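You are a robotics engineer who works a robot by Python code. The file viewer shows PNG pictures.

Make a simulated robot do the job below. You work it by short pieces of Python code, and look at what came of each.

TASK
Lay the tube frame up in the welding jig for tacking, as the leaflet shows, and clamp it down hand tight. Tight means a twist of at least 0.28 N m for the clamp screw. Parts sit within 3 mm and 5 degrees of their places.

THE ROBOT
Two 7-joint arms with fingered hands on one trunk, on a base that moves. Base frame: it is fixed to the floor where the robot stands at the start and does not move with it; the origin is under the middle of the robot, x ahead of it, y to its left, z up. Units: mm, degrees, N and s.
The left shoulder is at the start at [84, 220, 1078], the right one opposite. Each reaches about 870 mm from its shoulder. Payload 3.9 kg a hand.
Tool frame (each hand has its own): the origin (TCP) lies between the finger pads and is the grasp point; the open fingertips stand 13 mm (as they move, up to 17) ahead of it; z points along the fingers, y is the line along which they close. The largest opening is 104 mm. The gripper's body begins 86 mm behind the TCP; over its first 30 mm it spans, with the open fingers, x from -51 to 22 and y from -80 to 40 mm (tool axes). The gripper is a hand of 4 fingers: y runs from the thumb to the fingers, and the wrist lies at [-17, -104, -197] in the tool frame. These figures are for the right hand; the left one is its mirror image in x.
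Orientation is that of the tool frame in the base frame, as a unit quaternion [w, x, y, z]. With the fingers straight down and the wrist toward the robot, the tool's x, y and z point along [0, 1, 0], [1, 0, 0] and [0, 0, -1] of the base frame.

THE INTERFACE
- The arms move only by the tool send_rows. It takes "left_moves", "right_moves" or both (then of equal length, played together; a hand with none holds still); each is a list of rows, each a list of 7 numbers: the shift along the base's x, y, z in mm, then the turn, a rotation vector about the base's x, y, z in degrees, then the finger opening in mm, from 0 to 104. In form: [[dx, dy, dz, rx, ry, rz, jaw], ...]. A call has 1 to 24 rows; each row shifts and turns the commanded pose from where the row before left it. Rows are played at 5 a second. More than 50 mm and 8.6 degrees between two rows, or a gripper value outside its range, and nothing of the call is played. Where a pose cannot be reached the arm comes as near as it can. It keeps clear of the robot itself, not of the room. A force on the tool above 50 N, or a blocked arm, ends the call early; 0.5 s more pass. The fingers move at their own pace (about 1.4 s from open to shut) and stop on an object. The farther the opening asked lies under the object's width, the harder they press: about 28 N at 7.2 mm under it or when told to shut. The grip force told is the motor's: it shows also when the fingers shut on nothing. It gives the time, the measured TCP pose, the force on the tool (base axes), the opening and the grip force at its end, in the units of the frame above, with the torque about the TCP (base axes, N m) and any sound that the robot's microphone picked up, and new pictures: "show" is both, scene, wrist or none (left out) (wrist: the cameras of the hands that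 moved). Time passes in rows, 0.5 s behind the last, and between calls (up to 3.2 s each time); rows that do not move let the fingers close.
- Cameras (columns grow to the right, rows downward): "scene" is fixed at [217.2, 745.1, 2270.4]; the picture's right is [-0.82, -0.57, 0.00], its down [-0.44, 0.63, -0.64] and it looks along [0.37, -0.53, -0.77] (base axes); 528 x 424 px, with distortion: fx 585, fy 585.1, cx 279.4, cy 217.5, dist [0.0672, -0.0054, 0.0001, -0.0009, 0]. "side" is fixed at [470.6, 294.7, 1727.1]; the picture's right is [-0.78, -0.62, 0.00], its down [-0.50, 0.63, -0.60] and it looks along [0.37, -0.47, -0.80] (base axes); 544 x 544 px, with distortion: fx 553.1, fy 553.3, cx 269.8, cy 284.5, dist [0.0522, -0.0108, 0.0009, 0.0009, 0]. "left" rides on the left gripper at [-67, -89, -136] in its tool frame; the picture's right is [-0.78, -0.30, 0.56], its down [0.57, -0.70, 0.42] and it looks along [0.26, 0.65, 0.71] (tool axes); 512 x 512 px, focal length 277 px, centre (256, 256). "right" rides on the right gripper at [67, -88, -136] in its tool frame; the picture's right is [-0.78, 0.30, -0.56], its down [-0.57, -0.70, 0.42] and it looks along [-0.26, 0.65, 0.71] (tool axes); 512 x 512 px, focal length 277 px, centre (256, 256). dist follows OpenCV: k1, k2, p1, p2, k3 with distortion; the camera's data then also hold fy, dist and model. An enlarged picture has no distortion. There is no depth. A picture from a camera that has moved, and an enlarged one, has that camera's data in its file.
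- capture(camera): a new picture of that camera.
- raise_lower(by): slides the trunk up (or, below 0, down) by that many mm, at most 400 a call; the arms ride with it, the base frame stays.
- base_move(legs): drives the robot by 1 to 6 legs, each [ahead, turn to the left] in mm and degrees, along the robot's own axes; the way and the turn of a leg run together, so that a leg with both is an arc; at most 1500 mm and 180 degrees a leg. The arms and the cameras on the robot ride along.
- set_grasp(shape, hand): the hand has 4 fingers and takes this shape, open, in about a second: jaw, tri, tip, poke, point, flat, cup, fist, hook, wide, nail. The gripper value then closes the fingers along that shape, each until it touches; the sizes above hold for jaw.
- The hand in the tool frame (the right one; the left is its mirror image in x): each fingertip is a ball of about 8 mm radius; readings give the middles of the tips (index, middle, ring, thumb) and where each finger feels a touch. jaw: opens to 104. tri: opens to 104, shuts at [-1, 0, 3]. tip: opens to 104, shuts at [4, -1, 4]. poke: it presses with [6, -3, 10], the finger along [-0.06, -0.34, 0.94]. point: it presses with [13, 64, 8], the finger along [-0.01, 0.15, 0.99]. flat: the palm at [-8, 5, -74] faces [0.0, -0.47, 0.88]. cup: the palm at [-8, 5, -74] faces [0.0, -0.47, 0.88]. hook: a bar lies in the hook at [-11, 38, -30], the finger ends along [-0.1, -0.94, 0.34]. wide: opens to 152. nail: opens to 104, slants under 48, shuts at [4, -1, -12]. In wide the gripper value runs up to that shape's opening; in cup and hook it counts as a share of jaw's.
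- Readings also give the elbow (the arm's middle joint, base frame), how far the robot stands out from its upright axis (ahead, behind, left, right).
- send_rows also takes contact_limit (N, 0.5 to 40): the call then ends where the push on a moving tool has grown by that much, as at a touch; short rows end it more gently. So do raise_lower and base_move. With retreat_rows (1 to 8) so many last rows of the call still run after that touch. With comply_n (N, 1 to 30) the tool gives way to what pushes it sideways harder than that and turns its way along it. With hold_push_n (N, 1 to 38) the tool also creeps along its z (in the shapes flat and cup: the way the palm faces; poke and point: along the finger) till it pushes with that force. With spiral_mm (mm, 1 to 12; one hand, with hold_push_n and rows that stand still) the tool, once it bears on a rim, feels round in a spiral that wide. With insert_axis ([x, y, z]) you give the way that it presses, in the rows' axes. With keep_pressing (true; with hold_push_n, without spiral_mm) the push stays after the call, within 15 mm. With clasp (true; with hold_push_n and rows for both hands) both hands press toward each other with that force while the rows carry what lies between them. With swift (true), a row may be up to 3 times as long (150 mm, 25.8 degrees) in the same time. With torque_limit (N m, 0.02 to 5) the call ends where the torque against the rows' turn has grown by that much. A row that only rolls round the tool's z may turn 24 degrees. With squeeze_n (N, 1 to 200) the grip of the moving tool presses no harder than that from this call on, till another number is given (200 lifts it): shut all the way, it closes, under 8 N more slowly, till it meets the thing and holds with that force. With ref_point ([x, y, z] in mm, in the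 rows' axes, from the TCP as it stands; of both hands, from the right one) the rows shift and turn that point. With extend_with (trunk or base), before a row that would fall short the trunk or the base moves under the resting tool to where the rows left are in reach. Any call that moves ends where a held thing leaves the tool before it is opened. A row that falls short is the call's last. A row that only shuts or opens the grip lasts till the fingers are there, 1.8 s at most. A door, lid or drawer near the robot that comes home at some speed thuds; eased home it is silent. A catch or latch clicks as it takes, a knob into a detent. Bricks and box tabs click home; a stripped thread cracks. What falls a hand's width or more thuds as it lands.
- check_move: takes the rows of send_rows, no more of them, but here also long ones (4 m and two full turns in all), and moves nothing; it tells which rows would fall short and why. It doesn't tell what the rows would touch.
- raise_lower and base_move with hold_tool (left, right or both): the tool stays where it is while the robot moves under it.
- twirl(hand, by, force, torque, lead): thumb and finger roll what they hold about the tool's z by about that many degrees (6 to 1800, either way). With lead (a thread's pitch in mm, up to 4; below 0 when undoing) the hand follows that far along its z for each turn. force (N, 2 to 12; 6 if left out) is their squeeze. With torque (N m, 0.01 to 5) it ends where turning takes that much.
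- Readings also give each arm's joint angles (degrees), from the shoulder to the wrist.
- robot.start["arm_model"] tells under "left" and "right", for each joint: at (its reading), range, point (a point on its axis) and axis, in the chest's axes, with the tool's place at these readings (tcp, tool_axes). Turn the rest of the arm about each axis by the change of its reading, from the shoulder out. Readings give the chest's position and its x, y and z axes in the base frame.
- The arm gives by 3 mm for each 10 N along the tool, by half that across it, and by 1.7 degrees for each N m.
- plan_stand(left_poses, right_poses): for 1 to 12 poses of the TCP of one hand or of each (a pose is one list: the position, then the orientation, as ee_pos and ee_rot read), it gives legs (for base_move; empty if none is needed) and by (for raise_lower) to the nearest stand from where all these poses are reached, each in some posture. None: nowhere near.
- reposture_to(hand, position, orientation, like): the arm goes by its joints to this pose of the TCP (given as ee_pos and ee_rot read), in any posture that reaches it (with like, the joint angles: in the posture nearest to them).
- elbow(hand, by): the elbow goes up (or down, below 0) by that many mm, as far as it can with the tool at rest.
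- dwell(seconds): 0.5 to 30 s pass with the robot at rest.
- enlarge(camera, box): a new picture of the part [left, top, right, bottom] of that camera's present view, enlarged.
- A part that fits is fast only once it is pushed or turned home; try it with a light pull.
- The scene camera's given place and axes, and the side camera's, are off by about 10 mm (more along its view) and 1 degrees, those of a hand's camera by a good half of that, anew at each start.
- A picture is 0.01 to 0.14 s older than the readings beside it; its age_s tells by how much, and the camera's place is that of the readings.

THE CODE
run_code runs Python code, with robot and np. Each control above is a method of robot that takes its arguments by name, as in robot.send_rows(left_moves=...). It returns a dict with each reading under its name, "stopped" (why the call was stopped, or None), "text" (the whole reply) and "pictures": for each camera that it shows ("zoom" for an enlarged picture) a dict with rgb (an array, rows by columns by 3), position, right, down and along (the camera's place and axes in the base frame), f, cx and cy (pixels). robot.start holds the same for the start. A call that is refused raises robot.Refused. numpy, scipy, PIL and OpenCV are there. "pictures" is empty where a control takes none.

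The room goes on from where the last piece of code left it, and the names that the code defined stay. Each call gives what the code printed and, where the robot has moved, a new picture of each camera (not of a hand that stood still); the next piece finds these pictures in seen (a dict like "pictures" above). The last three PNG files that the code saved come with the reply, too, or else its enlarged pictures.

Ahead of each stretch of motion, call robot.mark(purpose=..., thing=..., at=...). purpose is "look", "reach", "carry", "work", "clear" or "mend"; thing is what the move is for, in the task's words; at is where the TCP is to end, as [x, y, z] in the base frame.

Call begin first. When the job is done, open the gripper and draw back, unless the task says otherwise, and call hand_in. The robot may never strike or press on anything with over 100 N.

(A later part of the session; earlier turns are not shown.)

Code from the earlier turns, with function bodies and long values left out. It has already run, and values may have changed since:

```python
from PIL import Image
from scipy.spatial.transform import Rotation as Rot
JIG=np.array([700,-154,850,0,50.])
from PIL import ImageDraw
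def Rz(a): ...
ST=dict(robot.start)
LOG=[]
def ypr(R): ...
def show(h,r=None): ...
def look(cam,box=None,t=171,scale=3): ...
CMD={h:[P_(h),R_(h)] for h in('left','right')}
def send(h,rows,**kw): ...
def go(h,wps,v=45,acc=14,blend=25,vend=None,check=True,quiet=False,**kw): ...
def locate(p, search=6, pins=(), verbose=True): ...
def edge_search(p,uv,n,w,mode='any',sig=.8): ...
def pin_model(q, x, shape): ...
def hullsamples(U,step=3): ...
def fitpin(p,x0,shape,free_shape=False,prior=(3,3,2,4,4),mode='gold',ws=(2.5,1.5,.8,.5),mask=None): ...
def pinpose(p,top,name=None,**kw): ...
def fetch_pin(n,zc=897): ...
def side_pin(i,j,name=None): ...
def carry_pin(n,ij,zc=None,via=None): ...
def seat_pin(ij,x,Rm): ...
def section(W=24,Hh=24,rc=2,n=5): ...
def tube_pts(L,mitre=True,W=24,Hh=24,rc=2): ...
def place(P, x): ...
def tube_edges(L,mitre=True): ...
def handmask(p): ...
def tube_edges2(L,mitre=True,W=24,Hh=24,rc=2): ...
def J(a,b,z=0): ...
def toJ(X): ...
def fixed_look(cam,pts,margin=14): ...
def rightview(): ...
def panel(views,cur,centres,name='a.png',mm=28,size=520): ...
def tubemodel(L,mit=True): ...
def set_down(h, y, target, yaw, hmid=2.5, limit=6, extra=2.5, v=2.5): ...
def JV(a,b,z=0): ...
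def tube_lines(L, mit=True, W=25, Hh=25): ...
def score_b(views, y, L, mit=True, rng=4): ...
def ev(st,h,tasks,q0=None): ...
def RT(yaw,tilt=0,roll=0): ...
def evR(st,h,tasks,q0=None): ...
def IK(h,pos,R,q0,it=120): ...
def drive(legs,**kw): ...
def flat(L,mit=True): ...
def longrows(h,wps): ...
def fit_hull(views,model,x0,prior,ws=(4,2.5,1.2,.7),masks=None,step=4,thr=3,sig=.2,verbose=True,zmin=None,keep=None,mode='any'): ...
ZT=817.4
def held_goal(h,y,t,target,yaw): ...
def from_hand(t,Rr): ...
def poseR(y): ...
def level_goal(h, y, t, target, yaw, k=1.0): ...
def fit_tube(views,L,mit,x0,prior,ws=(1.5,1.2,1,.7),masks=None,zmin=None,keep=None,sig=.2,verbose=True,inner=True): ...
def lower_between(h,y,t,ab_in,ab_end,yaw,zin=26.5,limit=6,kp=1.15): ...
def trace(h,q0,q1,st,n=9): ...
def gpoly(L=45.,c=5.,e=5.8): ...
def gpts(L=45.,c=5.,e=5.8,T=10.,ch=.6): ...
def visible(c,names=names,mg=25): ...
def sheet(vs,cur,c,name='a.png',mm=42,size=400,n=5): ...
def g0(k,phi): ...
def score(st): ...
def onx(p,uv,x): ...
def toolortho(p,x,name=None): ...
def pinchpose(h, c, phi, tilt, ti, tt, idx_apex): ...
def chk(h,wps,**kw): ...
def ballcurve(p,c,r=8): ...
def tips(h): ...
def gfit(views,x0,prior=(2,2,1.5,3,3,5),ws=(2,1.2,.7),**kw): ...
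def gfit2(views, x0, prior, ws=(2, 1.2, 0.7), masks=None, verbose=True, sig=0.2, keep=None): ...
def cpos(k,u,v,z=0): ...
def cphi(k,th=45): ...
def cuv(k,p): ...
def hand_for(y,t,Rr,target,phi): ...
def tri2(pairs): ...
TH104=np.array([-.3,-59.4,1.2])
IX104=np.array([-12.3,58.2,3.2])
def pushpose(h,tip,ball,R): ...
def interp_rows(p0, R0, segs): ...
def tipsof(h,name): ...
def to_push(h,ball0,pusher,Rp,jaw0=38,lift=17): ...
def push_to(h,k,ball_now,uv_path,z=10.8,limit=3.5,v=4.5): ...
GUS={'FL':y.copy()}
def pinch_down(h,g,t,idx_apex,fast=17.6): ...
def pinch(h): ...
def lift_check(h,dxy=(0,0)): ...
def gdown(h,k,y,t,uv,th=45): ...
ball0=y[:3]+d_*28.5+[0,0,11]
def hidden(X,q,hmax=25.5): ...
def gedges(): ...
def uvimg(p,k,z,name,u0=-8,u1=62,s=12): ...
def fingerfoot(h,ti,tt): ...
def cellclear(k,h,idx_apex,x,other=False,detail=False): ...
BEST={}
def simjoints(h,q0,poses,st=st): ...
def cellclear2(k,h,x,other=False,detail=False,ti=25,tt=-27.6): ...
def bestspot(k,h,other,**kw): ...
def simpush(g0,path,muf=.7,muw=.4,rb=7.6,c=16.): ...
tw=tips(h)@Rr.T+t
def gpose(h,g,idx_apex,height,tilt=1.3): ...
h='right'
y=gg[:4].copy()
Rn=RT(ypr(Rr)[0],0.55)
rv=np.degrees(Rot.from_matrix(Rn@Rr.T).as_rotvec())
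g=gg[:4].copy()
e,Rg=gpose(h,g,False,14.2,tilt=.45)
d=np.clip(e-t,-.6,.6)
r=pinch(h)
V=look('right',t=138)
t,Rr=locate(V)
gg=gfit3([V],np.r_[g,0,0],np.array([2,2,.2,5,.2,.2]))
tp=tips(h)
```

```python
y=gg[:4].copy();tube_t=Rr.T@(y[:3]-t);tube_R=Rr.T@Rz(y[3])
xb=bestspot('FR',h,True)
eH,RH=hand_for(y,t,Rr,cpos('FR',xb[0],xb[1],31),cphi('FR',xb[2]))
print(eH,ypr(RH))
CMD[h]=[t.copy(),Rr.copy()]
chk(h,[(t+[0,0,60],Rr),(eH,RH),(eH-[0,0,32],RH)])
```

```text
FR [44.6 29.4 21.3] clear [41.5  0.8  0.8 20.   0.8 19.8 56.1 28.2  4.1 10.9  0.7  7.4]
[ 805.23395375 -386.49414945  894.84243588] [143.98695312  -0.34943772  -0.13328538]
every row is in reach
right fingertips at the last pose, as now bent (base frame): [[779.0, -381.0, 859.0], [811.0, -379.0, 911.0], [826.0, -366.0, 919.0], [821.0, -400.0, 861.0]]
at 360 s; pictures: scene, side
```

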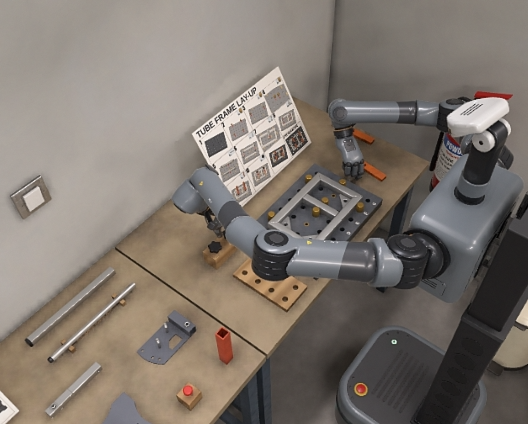

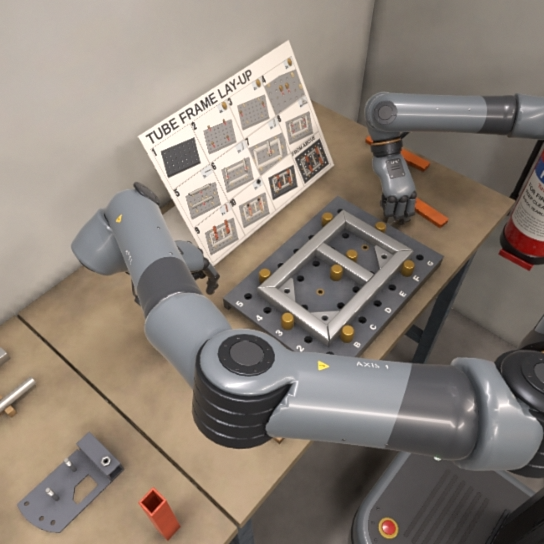

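```python
print(tube_t, BEST)
def drawcell(x,name,ti=25,tt=-27.6):
    s=7;im=Image.new('RGB',(int(140*s),int(100*s)),'white');d=ImageDraw.Draw(im)
    f=lambda a,b:((a-30)*s,(b-175)*s)
    d.rectangle([f(36.8,187.6),f(162.8,263.0)],outline='black');d.ellipse([f(88,188),f(112,212)],outline='orange')
    g_=np.r_[cpos('FR',x[0],x[1]),cphi('FR',x[2])];e,R=hand_for(y,t,Rr,g_[:3],g_[3]);tp=tips(h)
    for F,col in ((fingerfoot(h,ti,tt),'red'),(fingerfoot(h,tp[0,1],tp[3,1]),'blue')):
        for p_ in e+np.c_[F,np.zeros(len(F))]@R.T:
            a,b=f(*toJ(p_)[:2]);d.ellipse([a-2,b-2,a+2,b+2],fill=col)
    for G_ in (g_,GUS['NR'][:4]):
        for p_ in place(gedges(),G_):
            a,b=f(*toJ(p_)[:2]);d.ellipse([a-1.5,b-1.5,a+1.5,b+1.5],fill='green')
    im.save(name)
drawcell(xb,'a.png')
```

```text
[ 4.22633055 -0.09039656 14.44141856] {('NR', False): array([44.52559684, 27.78998514, 24.14830386]), ('NR', True): array([45.73025813, 26.56382687, 25.02936444]), ('FR', False): array([44.34735177, 28.95116952, 21.94086505]), ('FR', True): array([44.61154008, 26.98357915, 21.58610053])}
at 360 s; pictures: a.png
```

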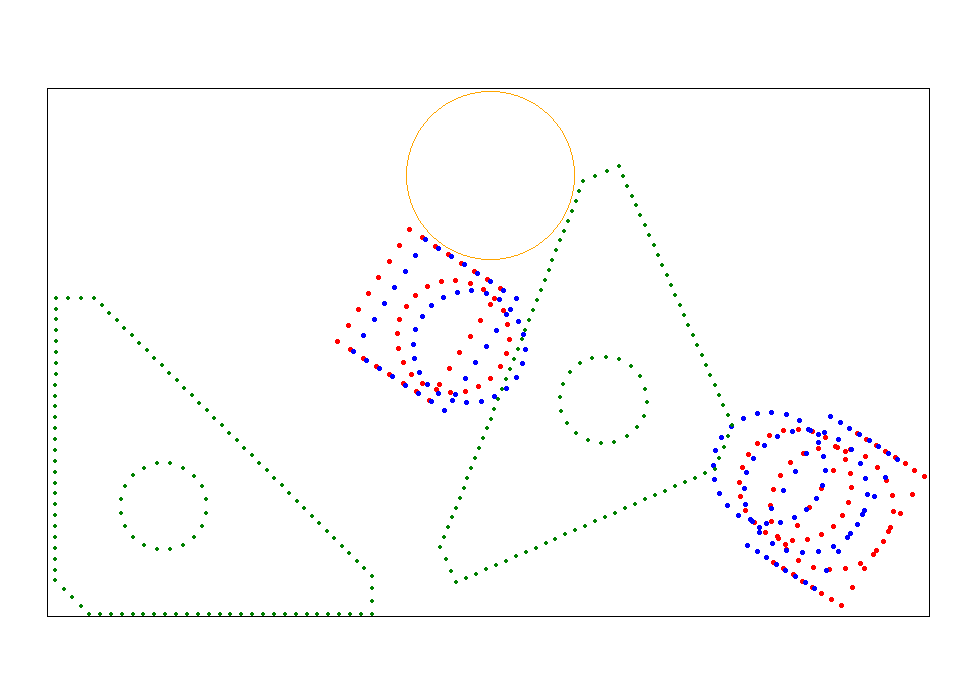

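```python
xb=np.array([43.7,28.3,21.3]);print(cellclear2('FR',h,xb,True,True).round(1))
eH,RH=hand_for(y,t,Rr,cpos('FR',xb[0],xb[1],32),cphi('FR',xb[2]))
robot.mark(purpose='carry',thing='gusset',at=[float(v) for v in eH-[0,0,32]])
ST.pop('right_touch',None)
ok=lift_check(h,(0,2))
if ok:
    c=CMD[h][0]
    r=go(h,[(np.r_[c[0]+3,c[1]+22,eH[2]+5],RH),(np.r_[eH[0]-2,eH[1]-25,eH[2]+4],),(eH,)],v=32,acc=9,vend=6,blend=24)
    V=look('right',t=138);t,Rr=locate(V);x0=from_hand(t,Rr);print(x0)
    gg=gfit3([V],x0,np.array([1.2,1.2,1.0,3,3,3]));tp=tips(h)
    print('in hand',Rr.T@(gg[:3]-t),'before',tube_t, 'cuv',cuv('FR',gg[:3]))
    panel([V],[place(gedges(),gg),ballcurve(V,t+Rr@tp[0]),ballcurve(V,t+Rr@tp[3])],[gg[:3]+[0,0,12]],mm=45,size=900)
```

```text
[42.4 -0.2 -0.3 21.1  1.2 19.6 57.1 27.3  3.  12.   2.   7.2]
t=361.0 right pos [ 788.4 -542.8  849.2] ypr [144.36  -0.36  -0.06] F [0.3, -0.3, -0.6] T [-0.02, -0.01, 0.03] gap 27.5 grip 5.9 stop None
    right_fingertips: [[8.0, 20.9, 4.0], [-11.1, -3.3, -56.2], [-29.7, -6.0, -64.3], [-0.4, -22.3, 3.5]]
    right_touch: [[6.6, 15.5, 4.3], -, -, [-0.5, -15.2, 2.1]]
    right_joint angles: [45.0, 58.0, -46.0, 89.5, 106.3, -103.4, -109.4]
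    right joints allow a turn about the tool's z of: [250.0, -80.0]
holds False 45.400000000000006 43.2
at 361 s; pictures: scene, right, side
```

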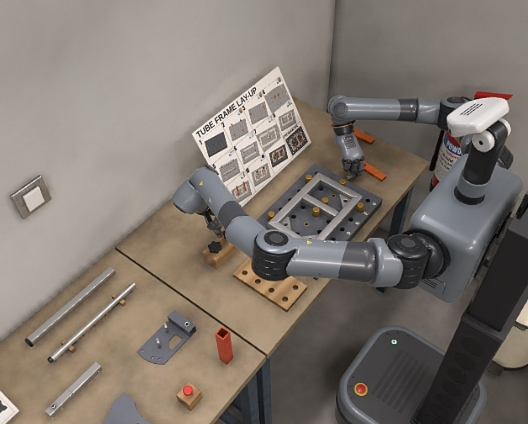

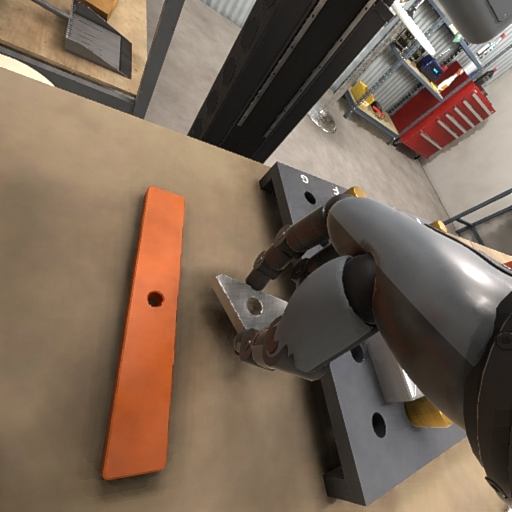

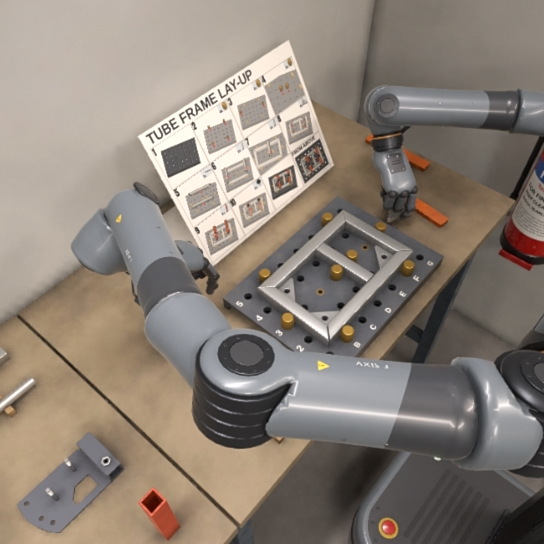

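```python
Vp=V
V=look('right',t=138);t1,Rr1=locate(V);x0=from_hand(t1,Rr1);print(x0)
g1=gfit3([V],x0,np.array([1.2,1.2,1.0,3,3,3]));tp=tips(h)
print('in hand',Rr1.T@(g1[:3]-t1),'before',tube_t)
W=Image.new('RGB',(1600,800))
for i,p in enumerate((Vp,V)): W.paste(Image.fromarray((255*(p['rgb']/255.)**.7).astype(np.uint8)).crop((600,760,920,1080)).resize((800,800),Image.BICUBIC),(800*i,0))
d=ImageDraw.Draw(W)
for i in range(2):
    for k in range(0,800,100): d.line([800*i+k,0,800*i+k,800],fill=(0,255,255));d.line([800*i,k,800*i+800,k],fill=(0,255,255))
W.save('a.png')
```

```text
located: n 3 rms px 0.09 own [-0.05  0.01  0.04 -0.67  3.57 -2.87] sd [0.34 0.4  0.21] tcp [ 791.07 -541.84  847.84] ypr [144.36  -0.34  -0.13] tcp-cmd [ 0.01  0.36 -2.15]
[ 788.62950301 -545.24792696  833.39307011  -24.24944349   -0.00851047   -0.00107892]
gusset [ 788.81 -545.13  834.68  -22.54    0.87    1.21] J [113.14 388.68 -14.71] phi-jig -19.3 sd [0.37 0.52 0.66 1.3  1.48 1.41] inl [(96, 97)]
in hand [ 4.02334386 -0.15729221 13.15338835] before [ 4.22633055 -0.09039656 14.44141856]
at 361 s; pictures: a.png
```

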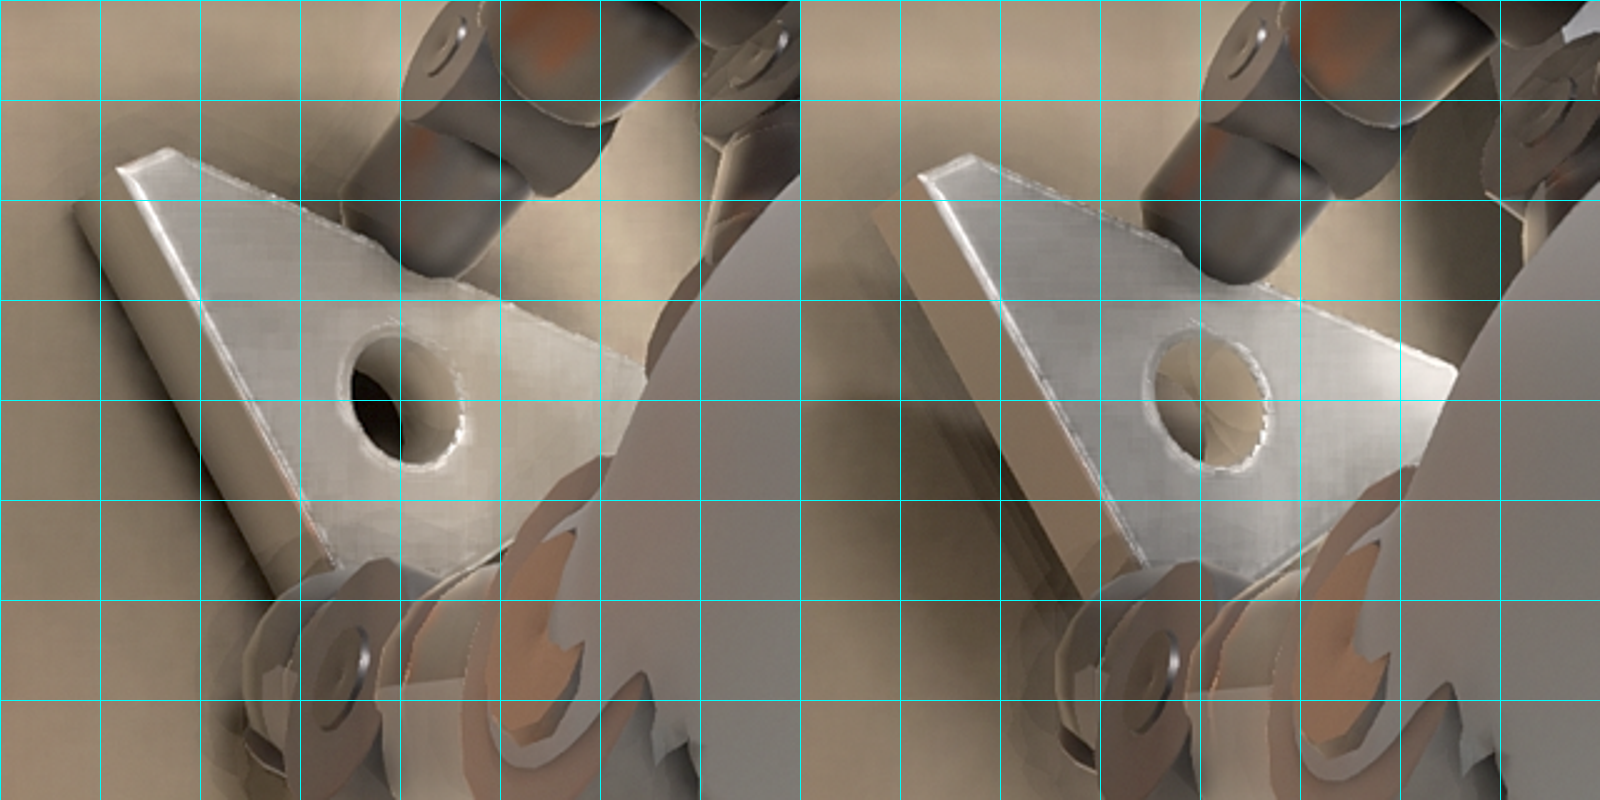

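```python
CMD[h]=[t1.copy(),Rr1.copy()]
y=from_hand(t1,Rr1)[:4];y[3]+=.8;t,Rr=t1,Rr1;tube_t=Rr.T@(y[:3]-t);tube_R=Rr.T@Rz(y[3])
eH,RH=hand_for(y,t,Rr,cpos('FR',xb[0],xb[1],32),cphi('FR',xb[2]))
c=CMD[h][0];ST.pop('right_touch',None)
r=go(h,[(np.r_[c[0]+3,c[1]+20,eH[2]+5],RH),(np.r_[eH[0]-2,eH[1]-25,eH[2]+4],),(eH,)],v=32,acc=9,vend=6,blend=24)
V=look('right',t=138);t,Rr=locate(V);x0=from_hand(t,Rr);print(x0)
gg=gfit3([V],x0,np.array([1.2,1.2,1.0,3,3,3]));tp=tips(h)
print('in hand',Rr.T@(gg[:3]-t),'before',tube_t, 'cuv',cuv('FR',gg[:3]))
panel([V],[place(gedges(),gg),ballcurve(V,t+Rr@tp[0]),ballcurve(V,t+Rr@tp[3])],[gg[:3]+[0,0,12]],mm=55,size=900)
```

```text
t=363.6 right pos [ 803.6 -387.5  898.3] ypr [143.64  -0.2   -0.1 ] F [-0.5, 0.1, -0.7] T [-0.01, -0.01, 0.01] gap 25.9 grip 6.2 stop None
    right_fingertips: [[8.0, 20.9, 4.0], [-11.2, -2.0, -57.0], [-29.5, -4.8, -63.7], [0.3, -22.9, 3.0]]
    right_touch: [[9.0, 16.6, 4.6], -, -, [0.5, -16.8, 4.3]]
    right_joint angles: [57.0, 45.9, -50.2, 92.8, 109.5, -99.6, -89.5]
    right joints allow a turn about the tool's z of: [230.0, -100.0]
located: n 8 rms px 0.11 own [ 0.03 -0.02 -0.16 -0.95  2.64 -3.32] sd [0.19 0.24 0.09] tcp [ 805.57 -387.91  897.24] ypr [143.61  -0.33  -0.09] tcp-cmd [-0.58 -0.22  1.4 ]
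[ 803.07749286 -391.29644281  882.7894689   -24.19284459    0.00024171   -0.04916086]
gusset [ 803.22 -391.75  883.52  -25.21    1.77    0.29] J [118.72 234.73  34.13] phi-jig -21.9 sd [0.34 0.51 0.64 1.23 1.47 1.4 ] inl [(97, 101)]
in hand [ 4.5060349  -0.46513218 13.70483981] before [ 4.22633055 -0.09039656 14.44141856] cuv [44.08020175 27.57431017 34.1325103 ]
at 364 s; pictures: scene, right, side, a.png
```

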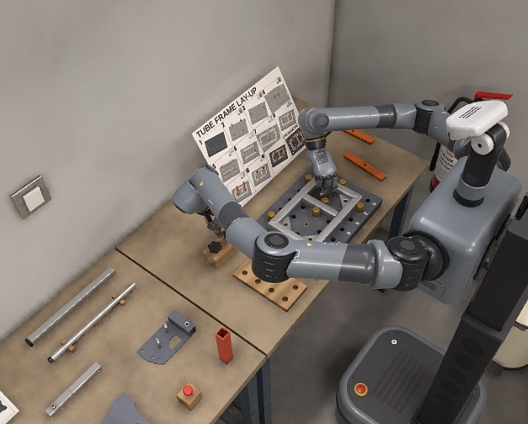

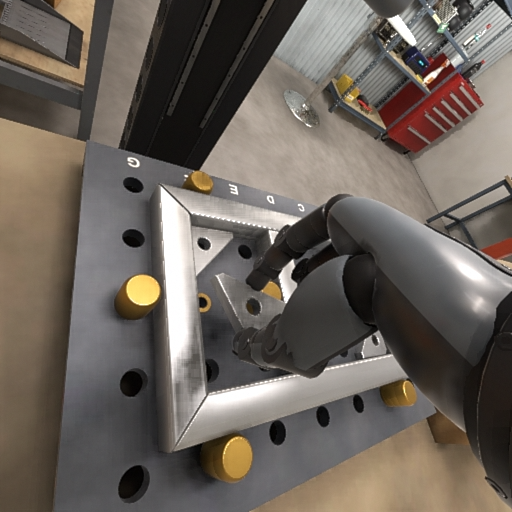

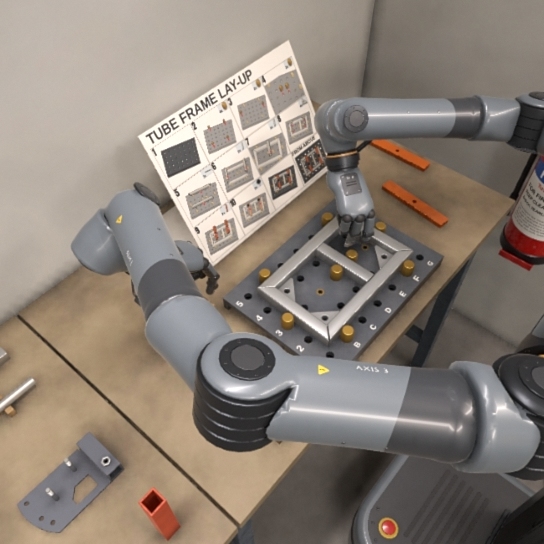

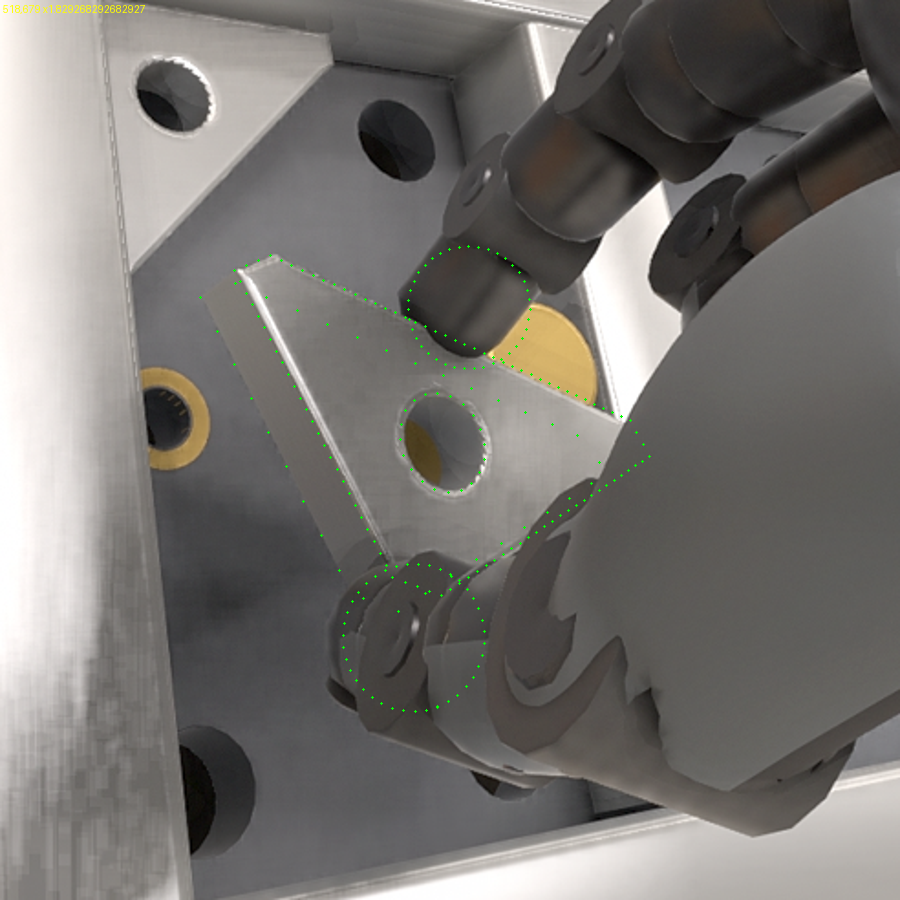

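```python
y=x0[:4].copy();y[3]=-24.5
CMD[h][1]=Rr.copy();ST.pop('right_touch',None)
r=gdown(h,'FR',y,t,(43.8,28.2),21.3)
V=look('right',t=138);t,Rr=locate(V);x0=from_hand(t,Rr);print(x0,cuv('FR',x0[:3]))
gg=gfit3([V],x0,np.array([1.2,1.2,1.0,3,3,3]));tp=tips(h)
print('in hand',Rr.T@(gg[:3]-t),'before',tube_t, 'cuv',cuv('FR',gg[:3]))
panel([V],[place(gedges(),gg),ballcurve(V,t+Rr@tp[0]),ballcurve(V,t+Rr@tp[3])],[gg[:3]+[0,0,12]],mm=55,size=900)
```

```text
t=367.0 right pos [ 805.2 -388.4  864.8] ypr [143.64  -0.2   -0.1 ] F [1.1, 0.3, 0.2] T [-0.02, -0.01, -0.01] gap 26.7 grip 6.0 stop stopped in row 5 (right hand): the force on the tool changed by as much as was asked; the commanded pose now lies on the row's line, as far along as the tool got
    right_fingertips: [[8.0, 20.9, 4.0], [-11.2, -2.0, -57.0], [-29.5, -4.8, -63.7], [-0.6, -23.1, 3.2]]
    right_touch: [[8.3, 15.8, 3.5], -, -, [0.4, -17.6, 3.7]]
    right_joint angles: [55.5, 44.4, -52.8, 90.5, 107.1, -97.1, -92.5]
    right joints allow a turn about the tool's z of: [190.0, -100.0]
    stopped in row 5 (right hand): the force on the tool changed by as much as was asked; the commanded pose now lies on the row's line, as far along as the tool got
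located: n 9 rms px 0.07 own [ 0.01  0.01 -0.01 -0.32  1.88 -4.05] sd [0.13 0.18 0.06] tcp [ 806.79 -388.03  863.92] ypr [143.6   -0.34  -0.15] tcp-cmd [ 1.59  0.37 -0.88]
[ 804.31003129 -391.40398964  849.46975252  -24.20219346   -0.0066321     0.01850283] [43.00767978 27.97986346  0.07881026]
gusset [ 804.53 -390.92  849.86  -24.53    1.96    0.93] J [119.99 233.82   0.47] phi-jig -21.2 sd [0.38 0.66 0.78 1.52 1.67 1.61] inl [(68, 68)]
in hand [ 3.70326274  0.01882184 14.05691916] before [ 4.22633055 -0.09039656 14.44141856] cuv [42.81213343 28.47556447  0.46534682]
at 367 s; pictures: scene, right, side, a.png
```

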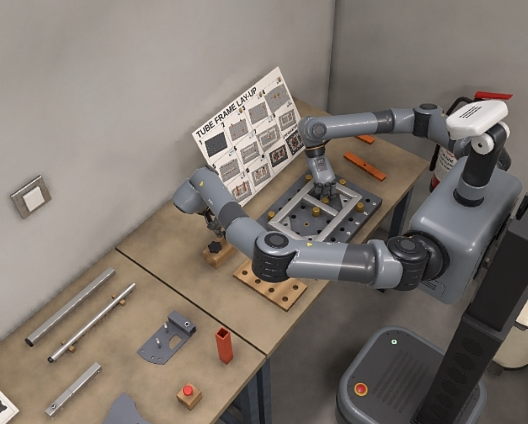

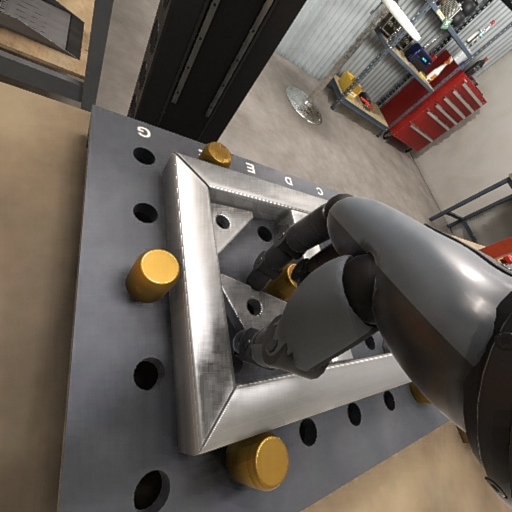

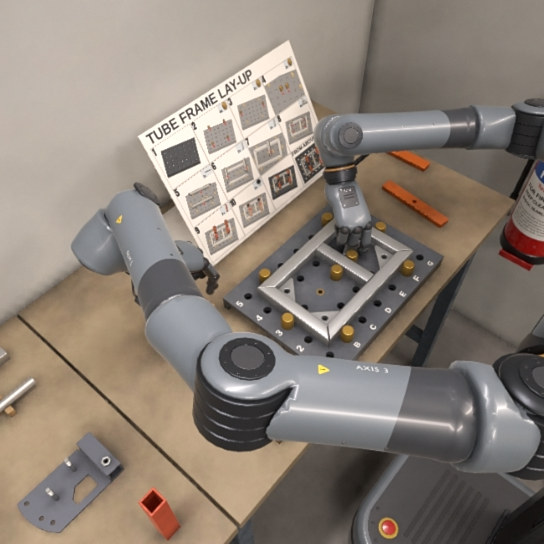

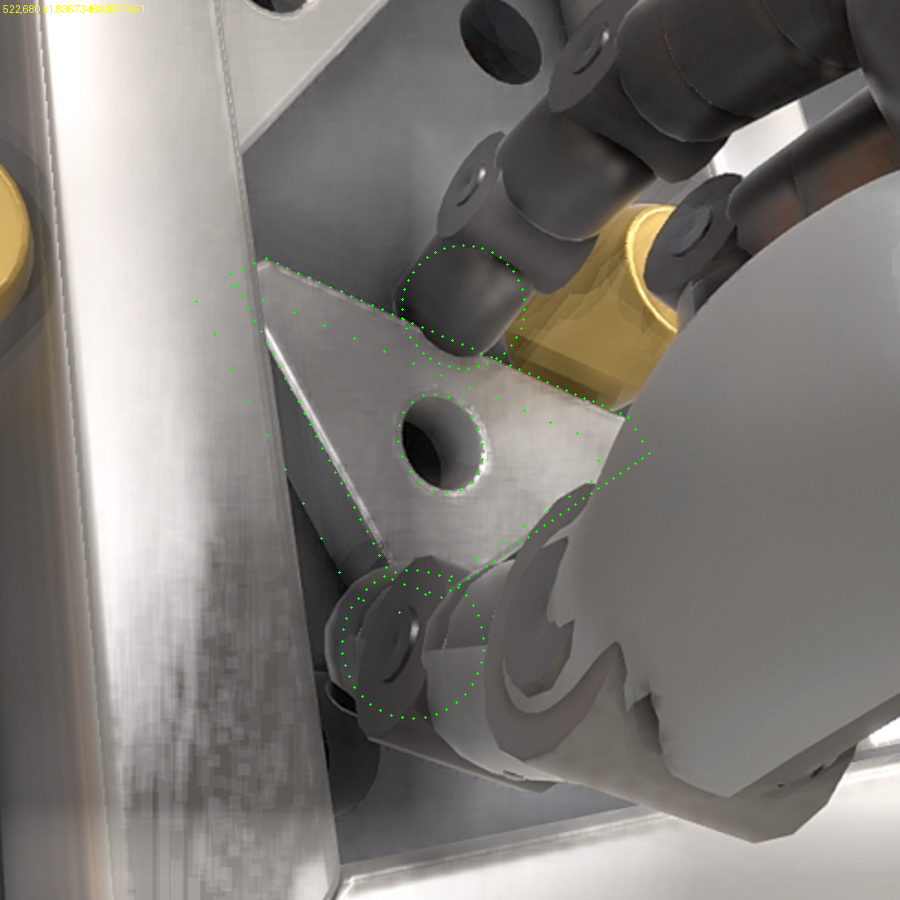

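```python
print(ball0,cuv('NR',ball0), tw, IX104, TH104)
th=np.radians(21.3);guv=cuv('FR',x0[:3])[:2]
b0=guv+28*np.array([np.cos(th),np.sin(th)])-3.2*np.array([-np.sin(th),np.cos(th)]);print(b0)
Rp=RT(150,-14)
tn,t104=tipsof(h,'index')
for nm,uv in (('start',b0),('end',(36.8,27))):
    s0=cpos('FR',*uv,11.5)-Rp@t104
    print(nm,s0,'thumb',toJ(s0+Rp@tipsof(h,'thumb')[1]).round(1),'middle',toJ(s0+Rp@np.array([-11,-3,-46])).round(1),'wrist',(s0+Rp@np.array([-17,-104,-197])).round(),'cam',(s0+Rp@np.array([67,-88,-136])).round())
CMD[h]=[t.copy(),Rr.copy()]
chk(h,[(cpos('FR',*b0,30)-Rp@t104,Rp),(cpos('FR',*b0,11.5)-Rp@t104,Rp),(cpos('FR',36.8,27,10.6)-Rp@t104,Rp)])
```

```text
[ 790.69653026 -254.83052654  860.39094227] [ 61.56333112 163.5469563   11.        ] [[ 626.74552865 -675.59390875  828.34770817]
 [ 658.36944566 -682.86427321  881.29938117]
 [ 675.6644151  -672.50244409  888.9030993 ]
 [ 661.74007419 -704.11788889  829.22767404]] [-12.3  58.2   3.2] [ -0.3 -59.4   1.2]
[70.25743809 35.16948599]
start [ 831.90324128 -399.85987458  878.07574291] thumb [199.4 267.5  41.9] middle [145.4 227.7  74. ] wrist [ 887. -412. 1094.] cam [ 844. -484. 1031.]
end [ 864.83684698 -409.93605973  878.07574291] thumb [232.9 275.7  41.9] middle [178.9 235.8  74. ] wrist [ 919. -422. 1094.] cam [ 877. -494. 1031.]
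every row is in reach
right fingertips at the last pose, as now bent (base frame): [[841.0, -407.0, 870.0], [857.0, -394.0, 934.0], [868.0, -378.0, 942.0], [882.0, -420.0, 881.0]]
at 367 s; pictures: scene, side
```

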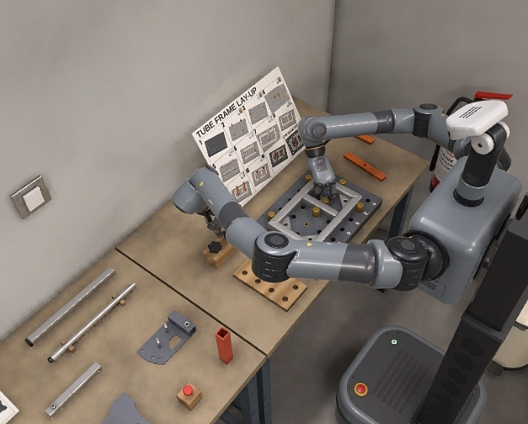

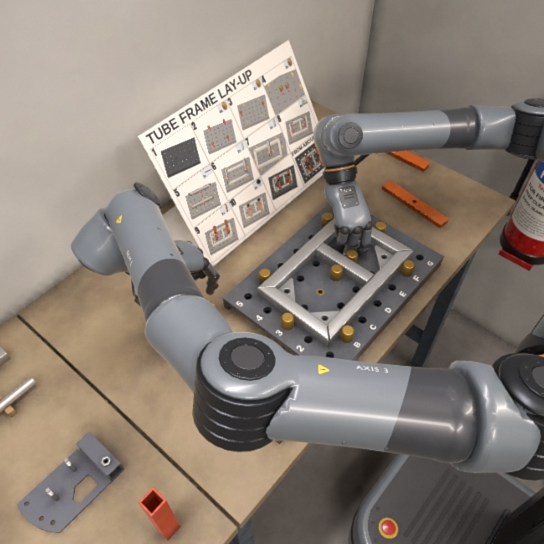

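```python
ball0=cpos('FR',*b0,11.0)
robot.mark(purpose='work',thing='gusset into the far right corner',at=[float(v) for v in cpos('FR',36.8,27,10.6)-Rp@t104])
ST.pop('right_touch',None)
r=send(h,[[0,0,0,0,0,0,36]]);show(h,r)
r=to_push(h,ball0,'index',Rp,jaw0=36,lift=20)
V=look('right',t=138);t,Rr=locate(V);tp=tips(h);tw=t+tp@Rr.T
print('index',cuv('FR',tw[0]),'thumb',toJ(tw[3]))
gg=gfit3([V],np.r_[x0[:2],JIG[2],x0[3],0,0],np.array([2,2,.2,5,.2,.2]));print(cuv('FR',gg[:3]))
panel([V],[place(gedges(),gg),ballcurve(V,tw[0])],[gg[:3]+[0,0,12]],mm=60,size=900)
```

```text
t=368.1 right pos [ 805.1 -388.4  864.8] ypr [143.64  -0.26  -0.  ] F [-0.8, 0.1, 0.7] T [0.03, 0.03, -0.01] gap 35.0 grip 0.1 stop None
    right_mean force: [-0.11, -0.04, 0.19]
    right_fingertips: [[10.0, 26.2, 5.6], [-11.2, -2.0, -57.0], [-29.5, -4.8, -63.7], [-1.4, -28.4, 2.7]]
    right_joint angles: [55.5, 44.4, -52.8, 90.5, 107.1, -97.1, -92.5]
    right joints allow a turn about the tool's z of: [190.0, -100.0]
t=371.2 right pos [ 828.9 -399.8  879.2] ypr [149.57  14.11  -0.13] F [-0.7, -0.2, 0.2] T [0.0, 0.03, 0.01] gap 98.8 grip 0.0 stop None
    right_fingertips: [[11.2, 58.1, 3.0], [-10.8, -4.4, -45.7], [-30.2, -7.6, -54.5], [0.0, -60.1, 0.7]]
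    right_joint angles: [58.5, 46.1, -55.7, 97.1, 96.2, -96.3, -93.2]
    right joints allow a turn about the tool's z of: [220.0, -110.0]
located: n 7 rms px 0.09 own [-0.03  0.   -0.06 -2.23  2.83 -2.92] sd [0.22 0.23 0.08] tcp [ 830.89 -399.37  876.98] ypr [149.62  14.08  -0.2 ] tcp-cmd [-1.02  0.49 -0.59]
index [70.62543994 36.92467238 10.50654822] thumb [198.8320135  267.3700453   41.53236511]
gusset [ 803.9  -391.69  849.4   -24.24    0.01    0.01] J [119.4  234.62   0.01] phi-jig -20.9 sd [0.34 0.2  0.2  0.76 0.2  0.2 ] inl [(37, 38)]
[43.39717816 27.67544947  0.00546534]
at 371 s; pictures: scene, right, side, a.png
```

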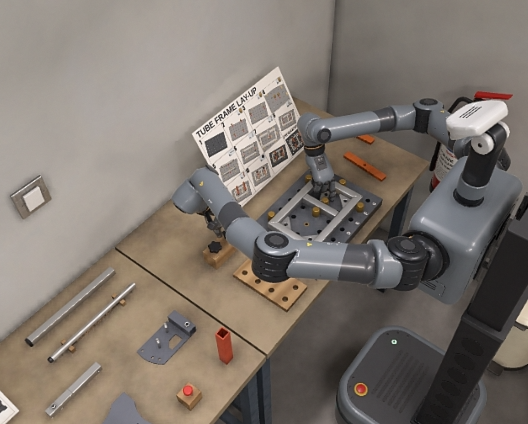

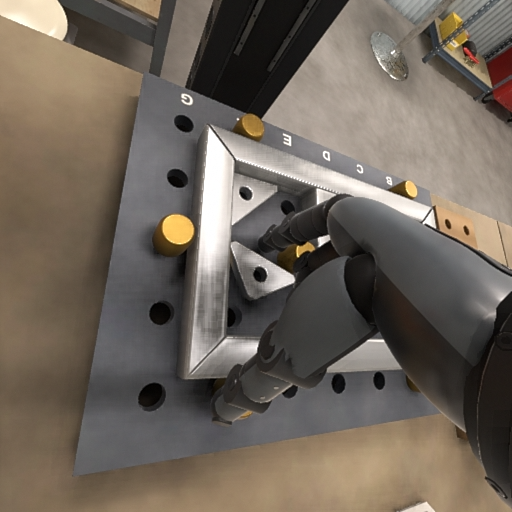

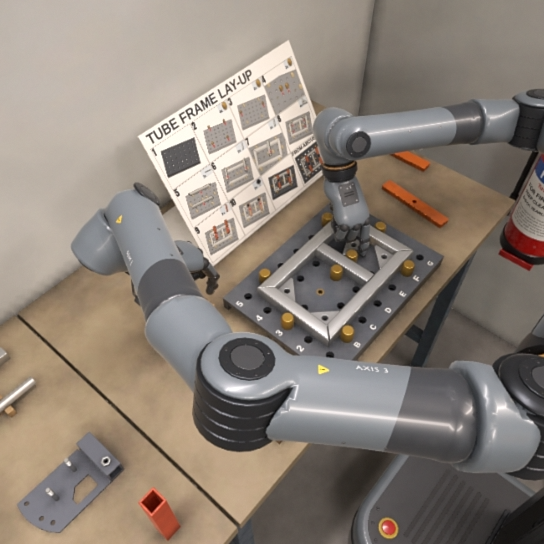

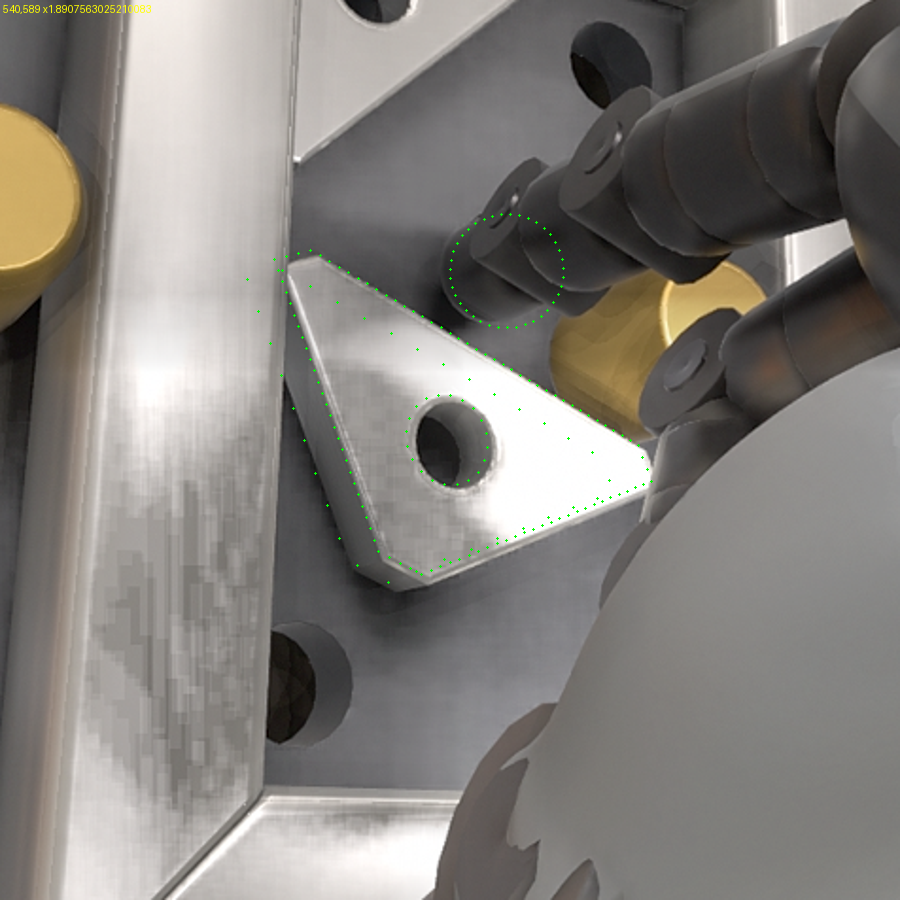

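```python
ST.pop('right_touch',None)
r=push_to(h,'FR',tw[0],[(66.8,35.8),(55,29.3),(45,27.2),(36.8,27.0)],z=10.6)
V=look('right',t=138);t,Rr=locate(V);tp=tips(h);tw=t+tp@Rr.T
print('index',cuv('FR',tw[0]),'thumb',toJ(tw[3]))
uvimg(V,'FR',10,'a.png')
SS=fixed_look('side',[cpos('FR',u,v,z) for u in(-20,70) for v in (-20,70) for z in (0,20)]);uvimg(SS,'FR',10,'b.png')
```

```text
t=373.8 right pos [ 861.2 -411.9  879.3] ypr [149.57  14.11  -0.13] F [-0.2, 0.9, 0.2] T [0.02, 0.0, 0.01] gap 103.6 grip 0.2 stop None
    right_fingertips: [[11.8, 58.2, 2.8], [-10.8, -4.4, -45.7], [-30.2, -7.6, -54.5], [0.0, -60.1, 0.7]]
    right_touch: [[13.3, 52.8, 4.8], -, -, -]
    right_joint angles: [61.1, 43.2, -55.8, 87.9, 95.7, -98.0, -98.6]
    right joints allow a turn about the tool's z of: [230.0, -100.0]
located: n 5 rms px 0.1 own [-0.01  0.02 -0.02 -0.8   2.05 -2.97] sd [0.25 0.29 0.19] tcp [ 863.36 -411.94  877.94] ypr [149.62  14.11  -0.11] tcp-cmd [-1.74 -0.23  0.28]
index [37.88236705 25.76089898 11.62577956] thumb [231.9702305  278.05254321  42.52748621]
at 374 s; pictures: scene, right, side, a.png, b.png
```

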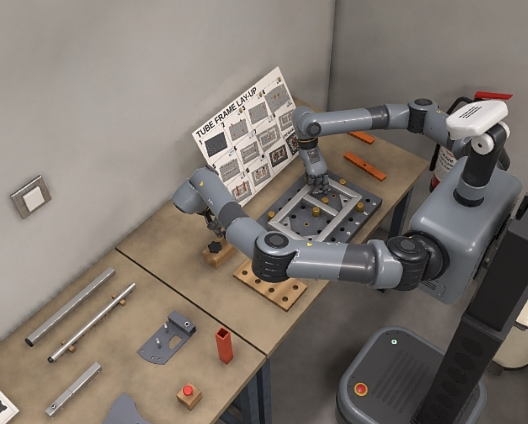

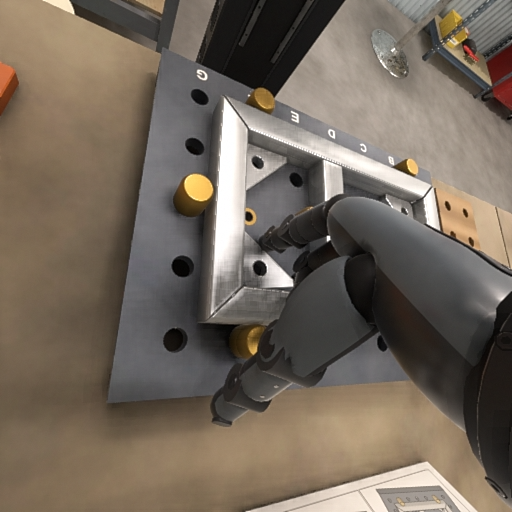

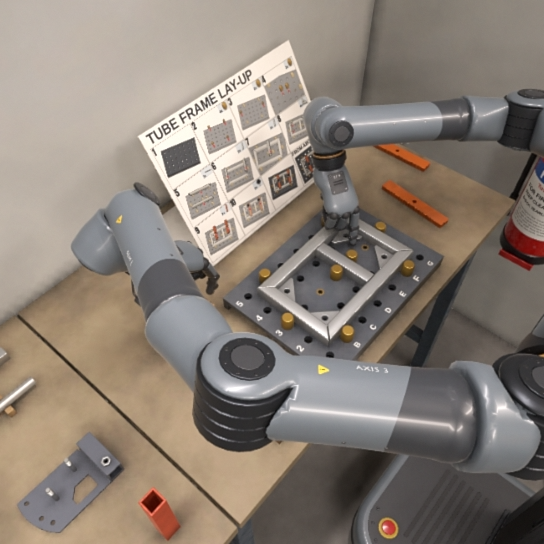

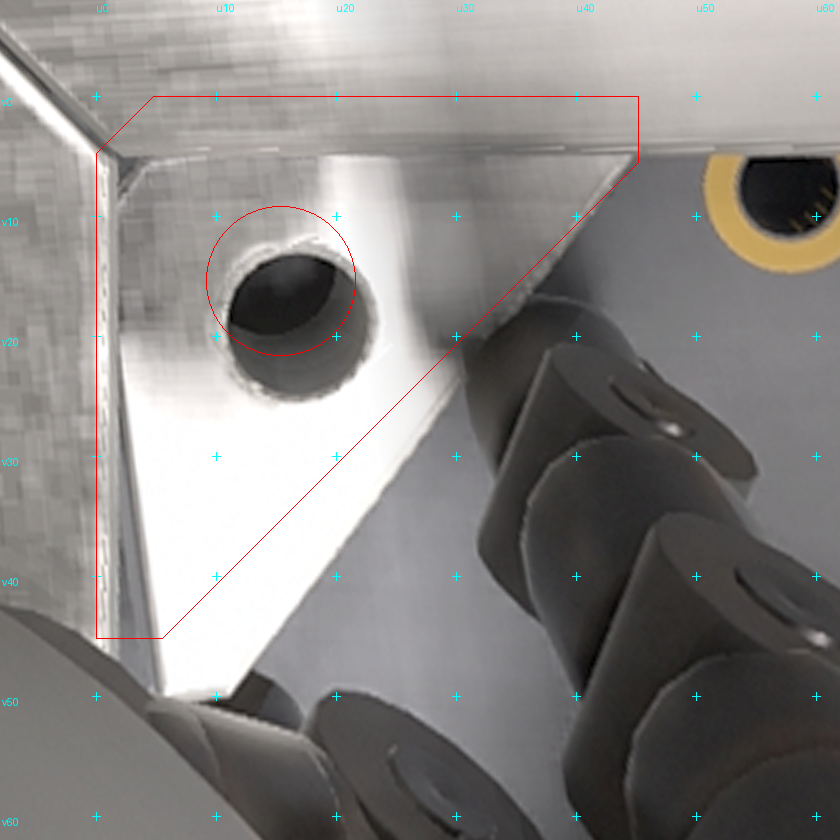

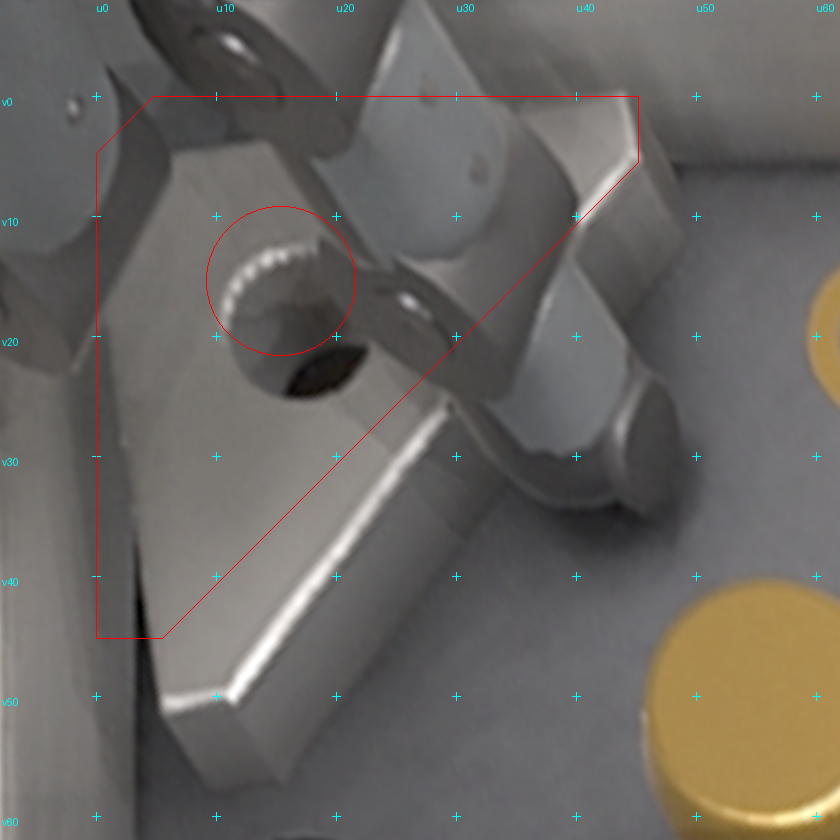

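```python
ST.pop('right_touch',None)
c,R0_=CMD[h];bn=tw[0]
wps=[(c+cpos('FR',u,v_,11.2)-bn,R0_) for u,v_ in [(35.5,30.8),(31.3,35.6),(29.9,30.9)]]
r=go(h,wps,v=3.5,acc=2,vend=.9,blend=2,contact_limit=3)
V=look('right',t=138);t,Rr=locate(V);tp=tips(h);tw=t+tp@Rr.T
print('index',cuv('FR',tw[0]),'thumb',toJ(tw[3]))
uvimg(V,'FR',10,'a.png')
SS=fixed_look('side',[cpos('FR',u,v,z) for u in(-20,70) for v in (-20,70) for z in (0,20)]);uvimg(SS,'FR',10,'b.png')
```

```text
t=375.7 right pos [ 870.5 -405.8  877.7] ypr [149.58  14.21  -0.07] F [-0.3, 0.3, 0.4] T [0.02, 0.0, -0.02] gap 97.7 grip 0.0 stop None
    right_fingertips: [[11.8, 57.8, 3.1], [-10.8, -4.4, -45.7], [-30.2, -7.6, -54.5], [0.0, -60.1, 0.7]]
    right_touch: [[13.9, 51.4, 3.3], -, -, -]
    right_joint angles: [62.1, 41.2, -56.1, 84.8, 95.3, -98.2, -99.5]
    right joints allow a turn about the tool's z of: [230.0, -100.0]
located: n 5 rms px 0.09 own [ 0.01 -0.03 -0.   -1.26  2.7  -3.61] sd [0.26 0.28 0.2 ] tcp [ 872.21 -406.22  877.48] ypr [149.59  14.23  -0.26] tcp-cmd [-1.16  0.82  0.23]
index [28.91991378 31.77825981 10.81584719] thumb [240.43341689 271.84831746  42.18321455]
at 380 s; pictures: scene, right, side, a.png, b.png
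```

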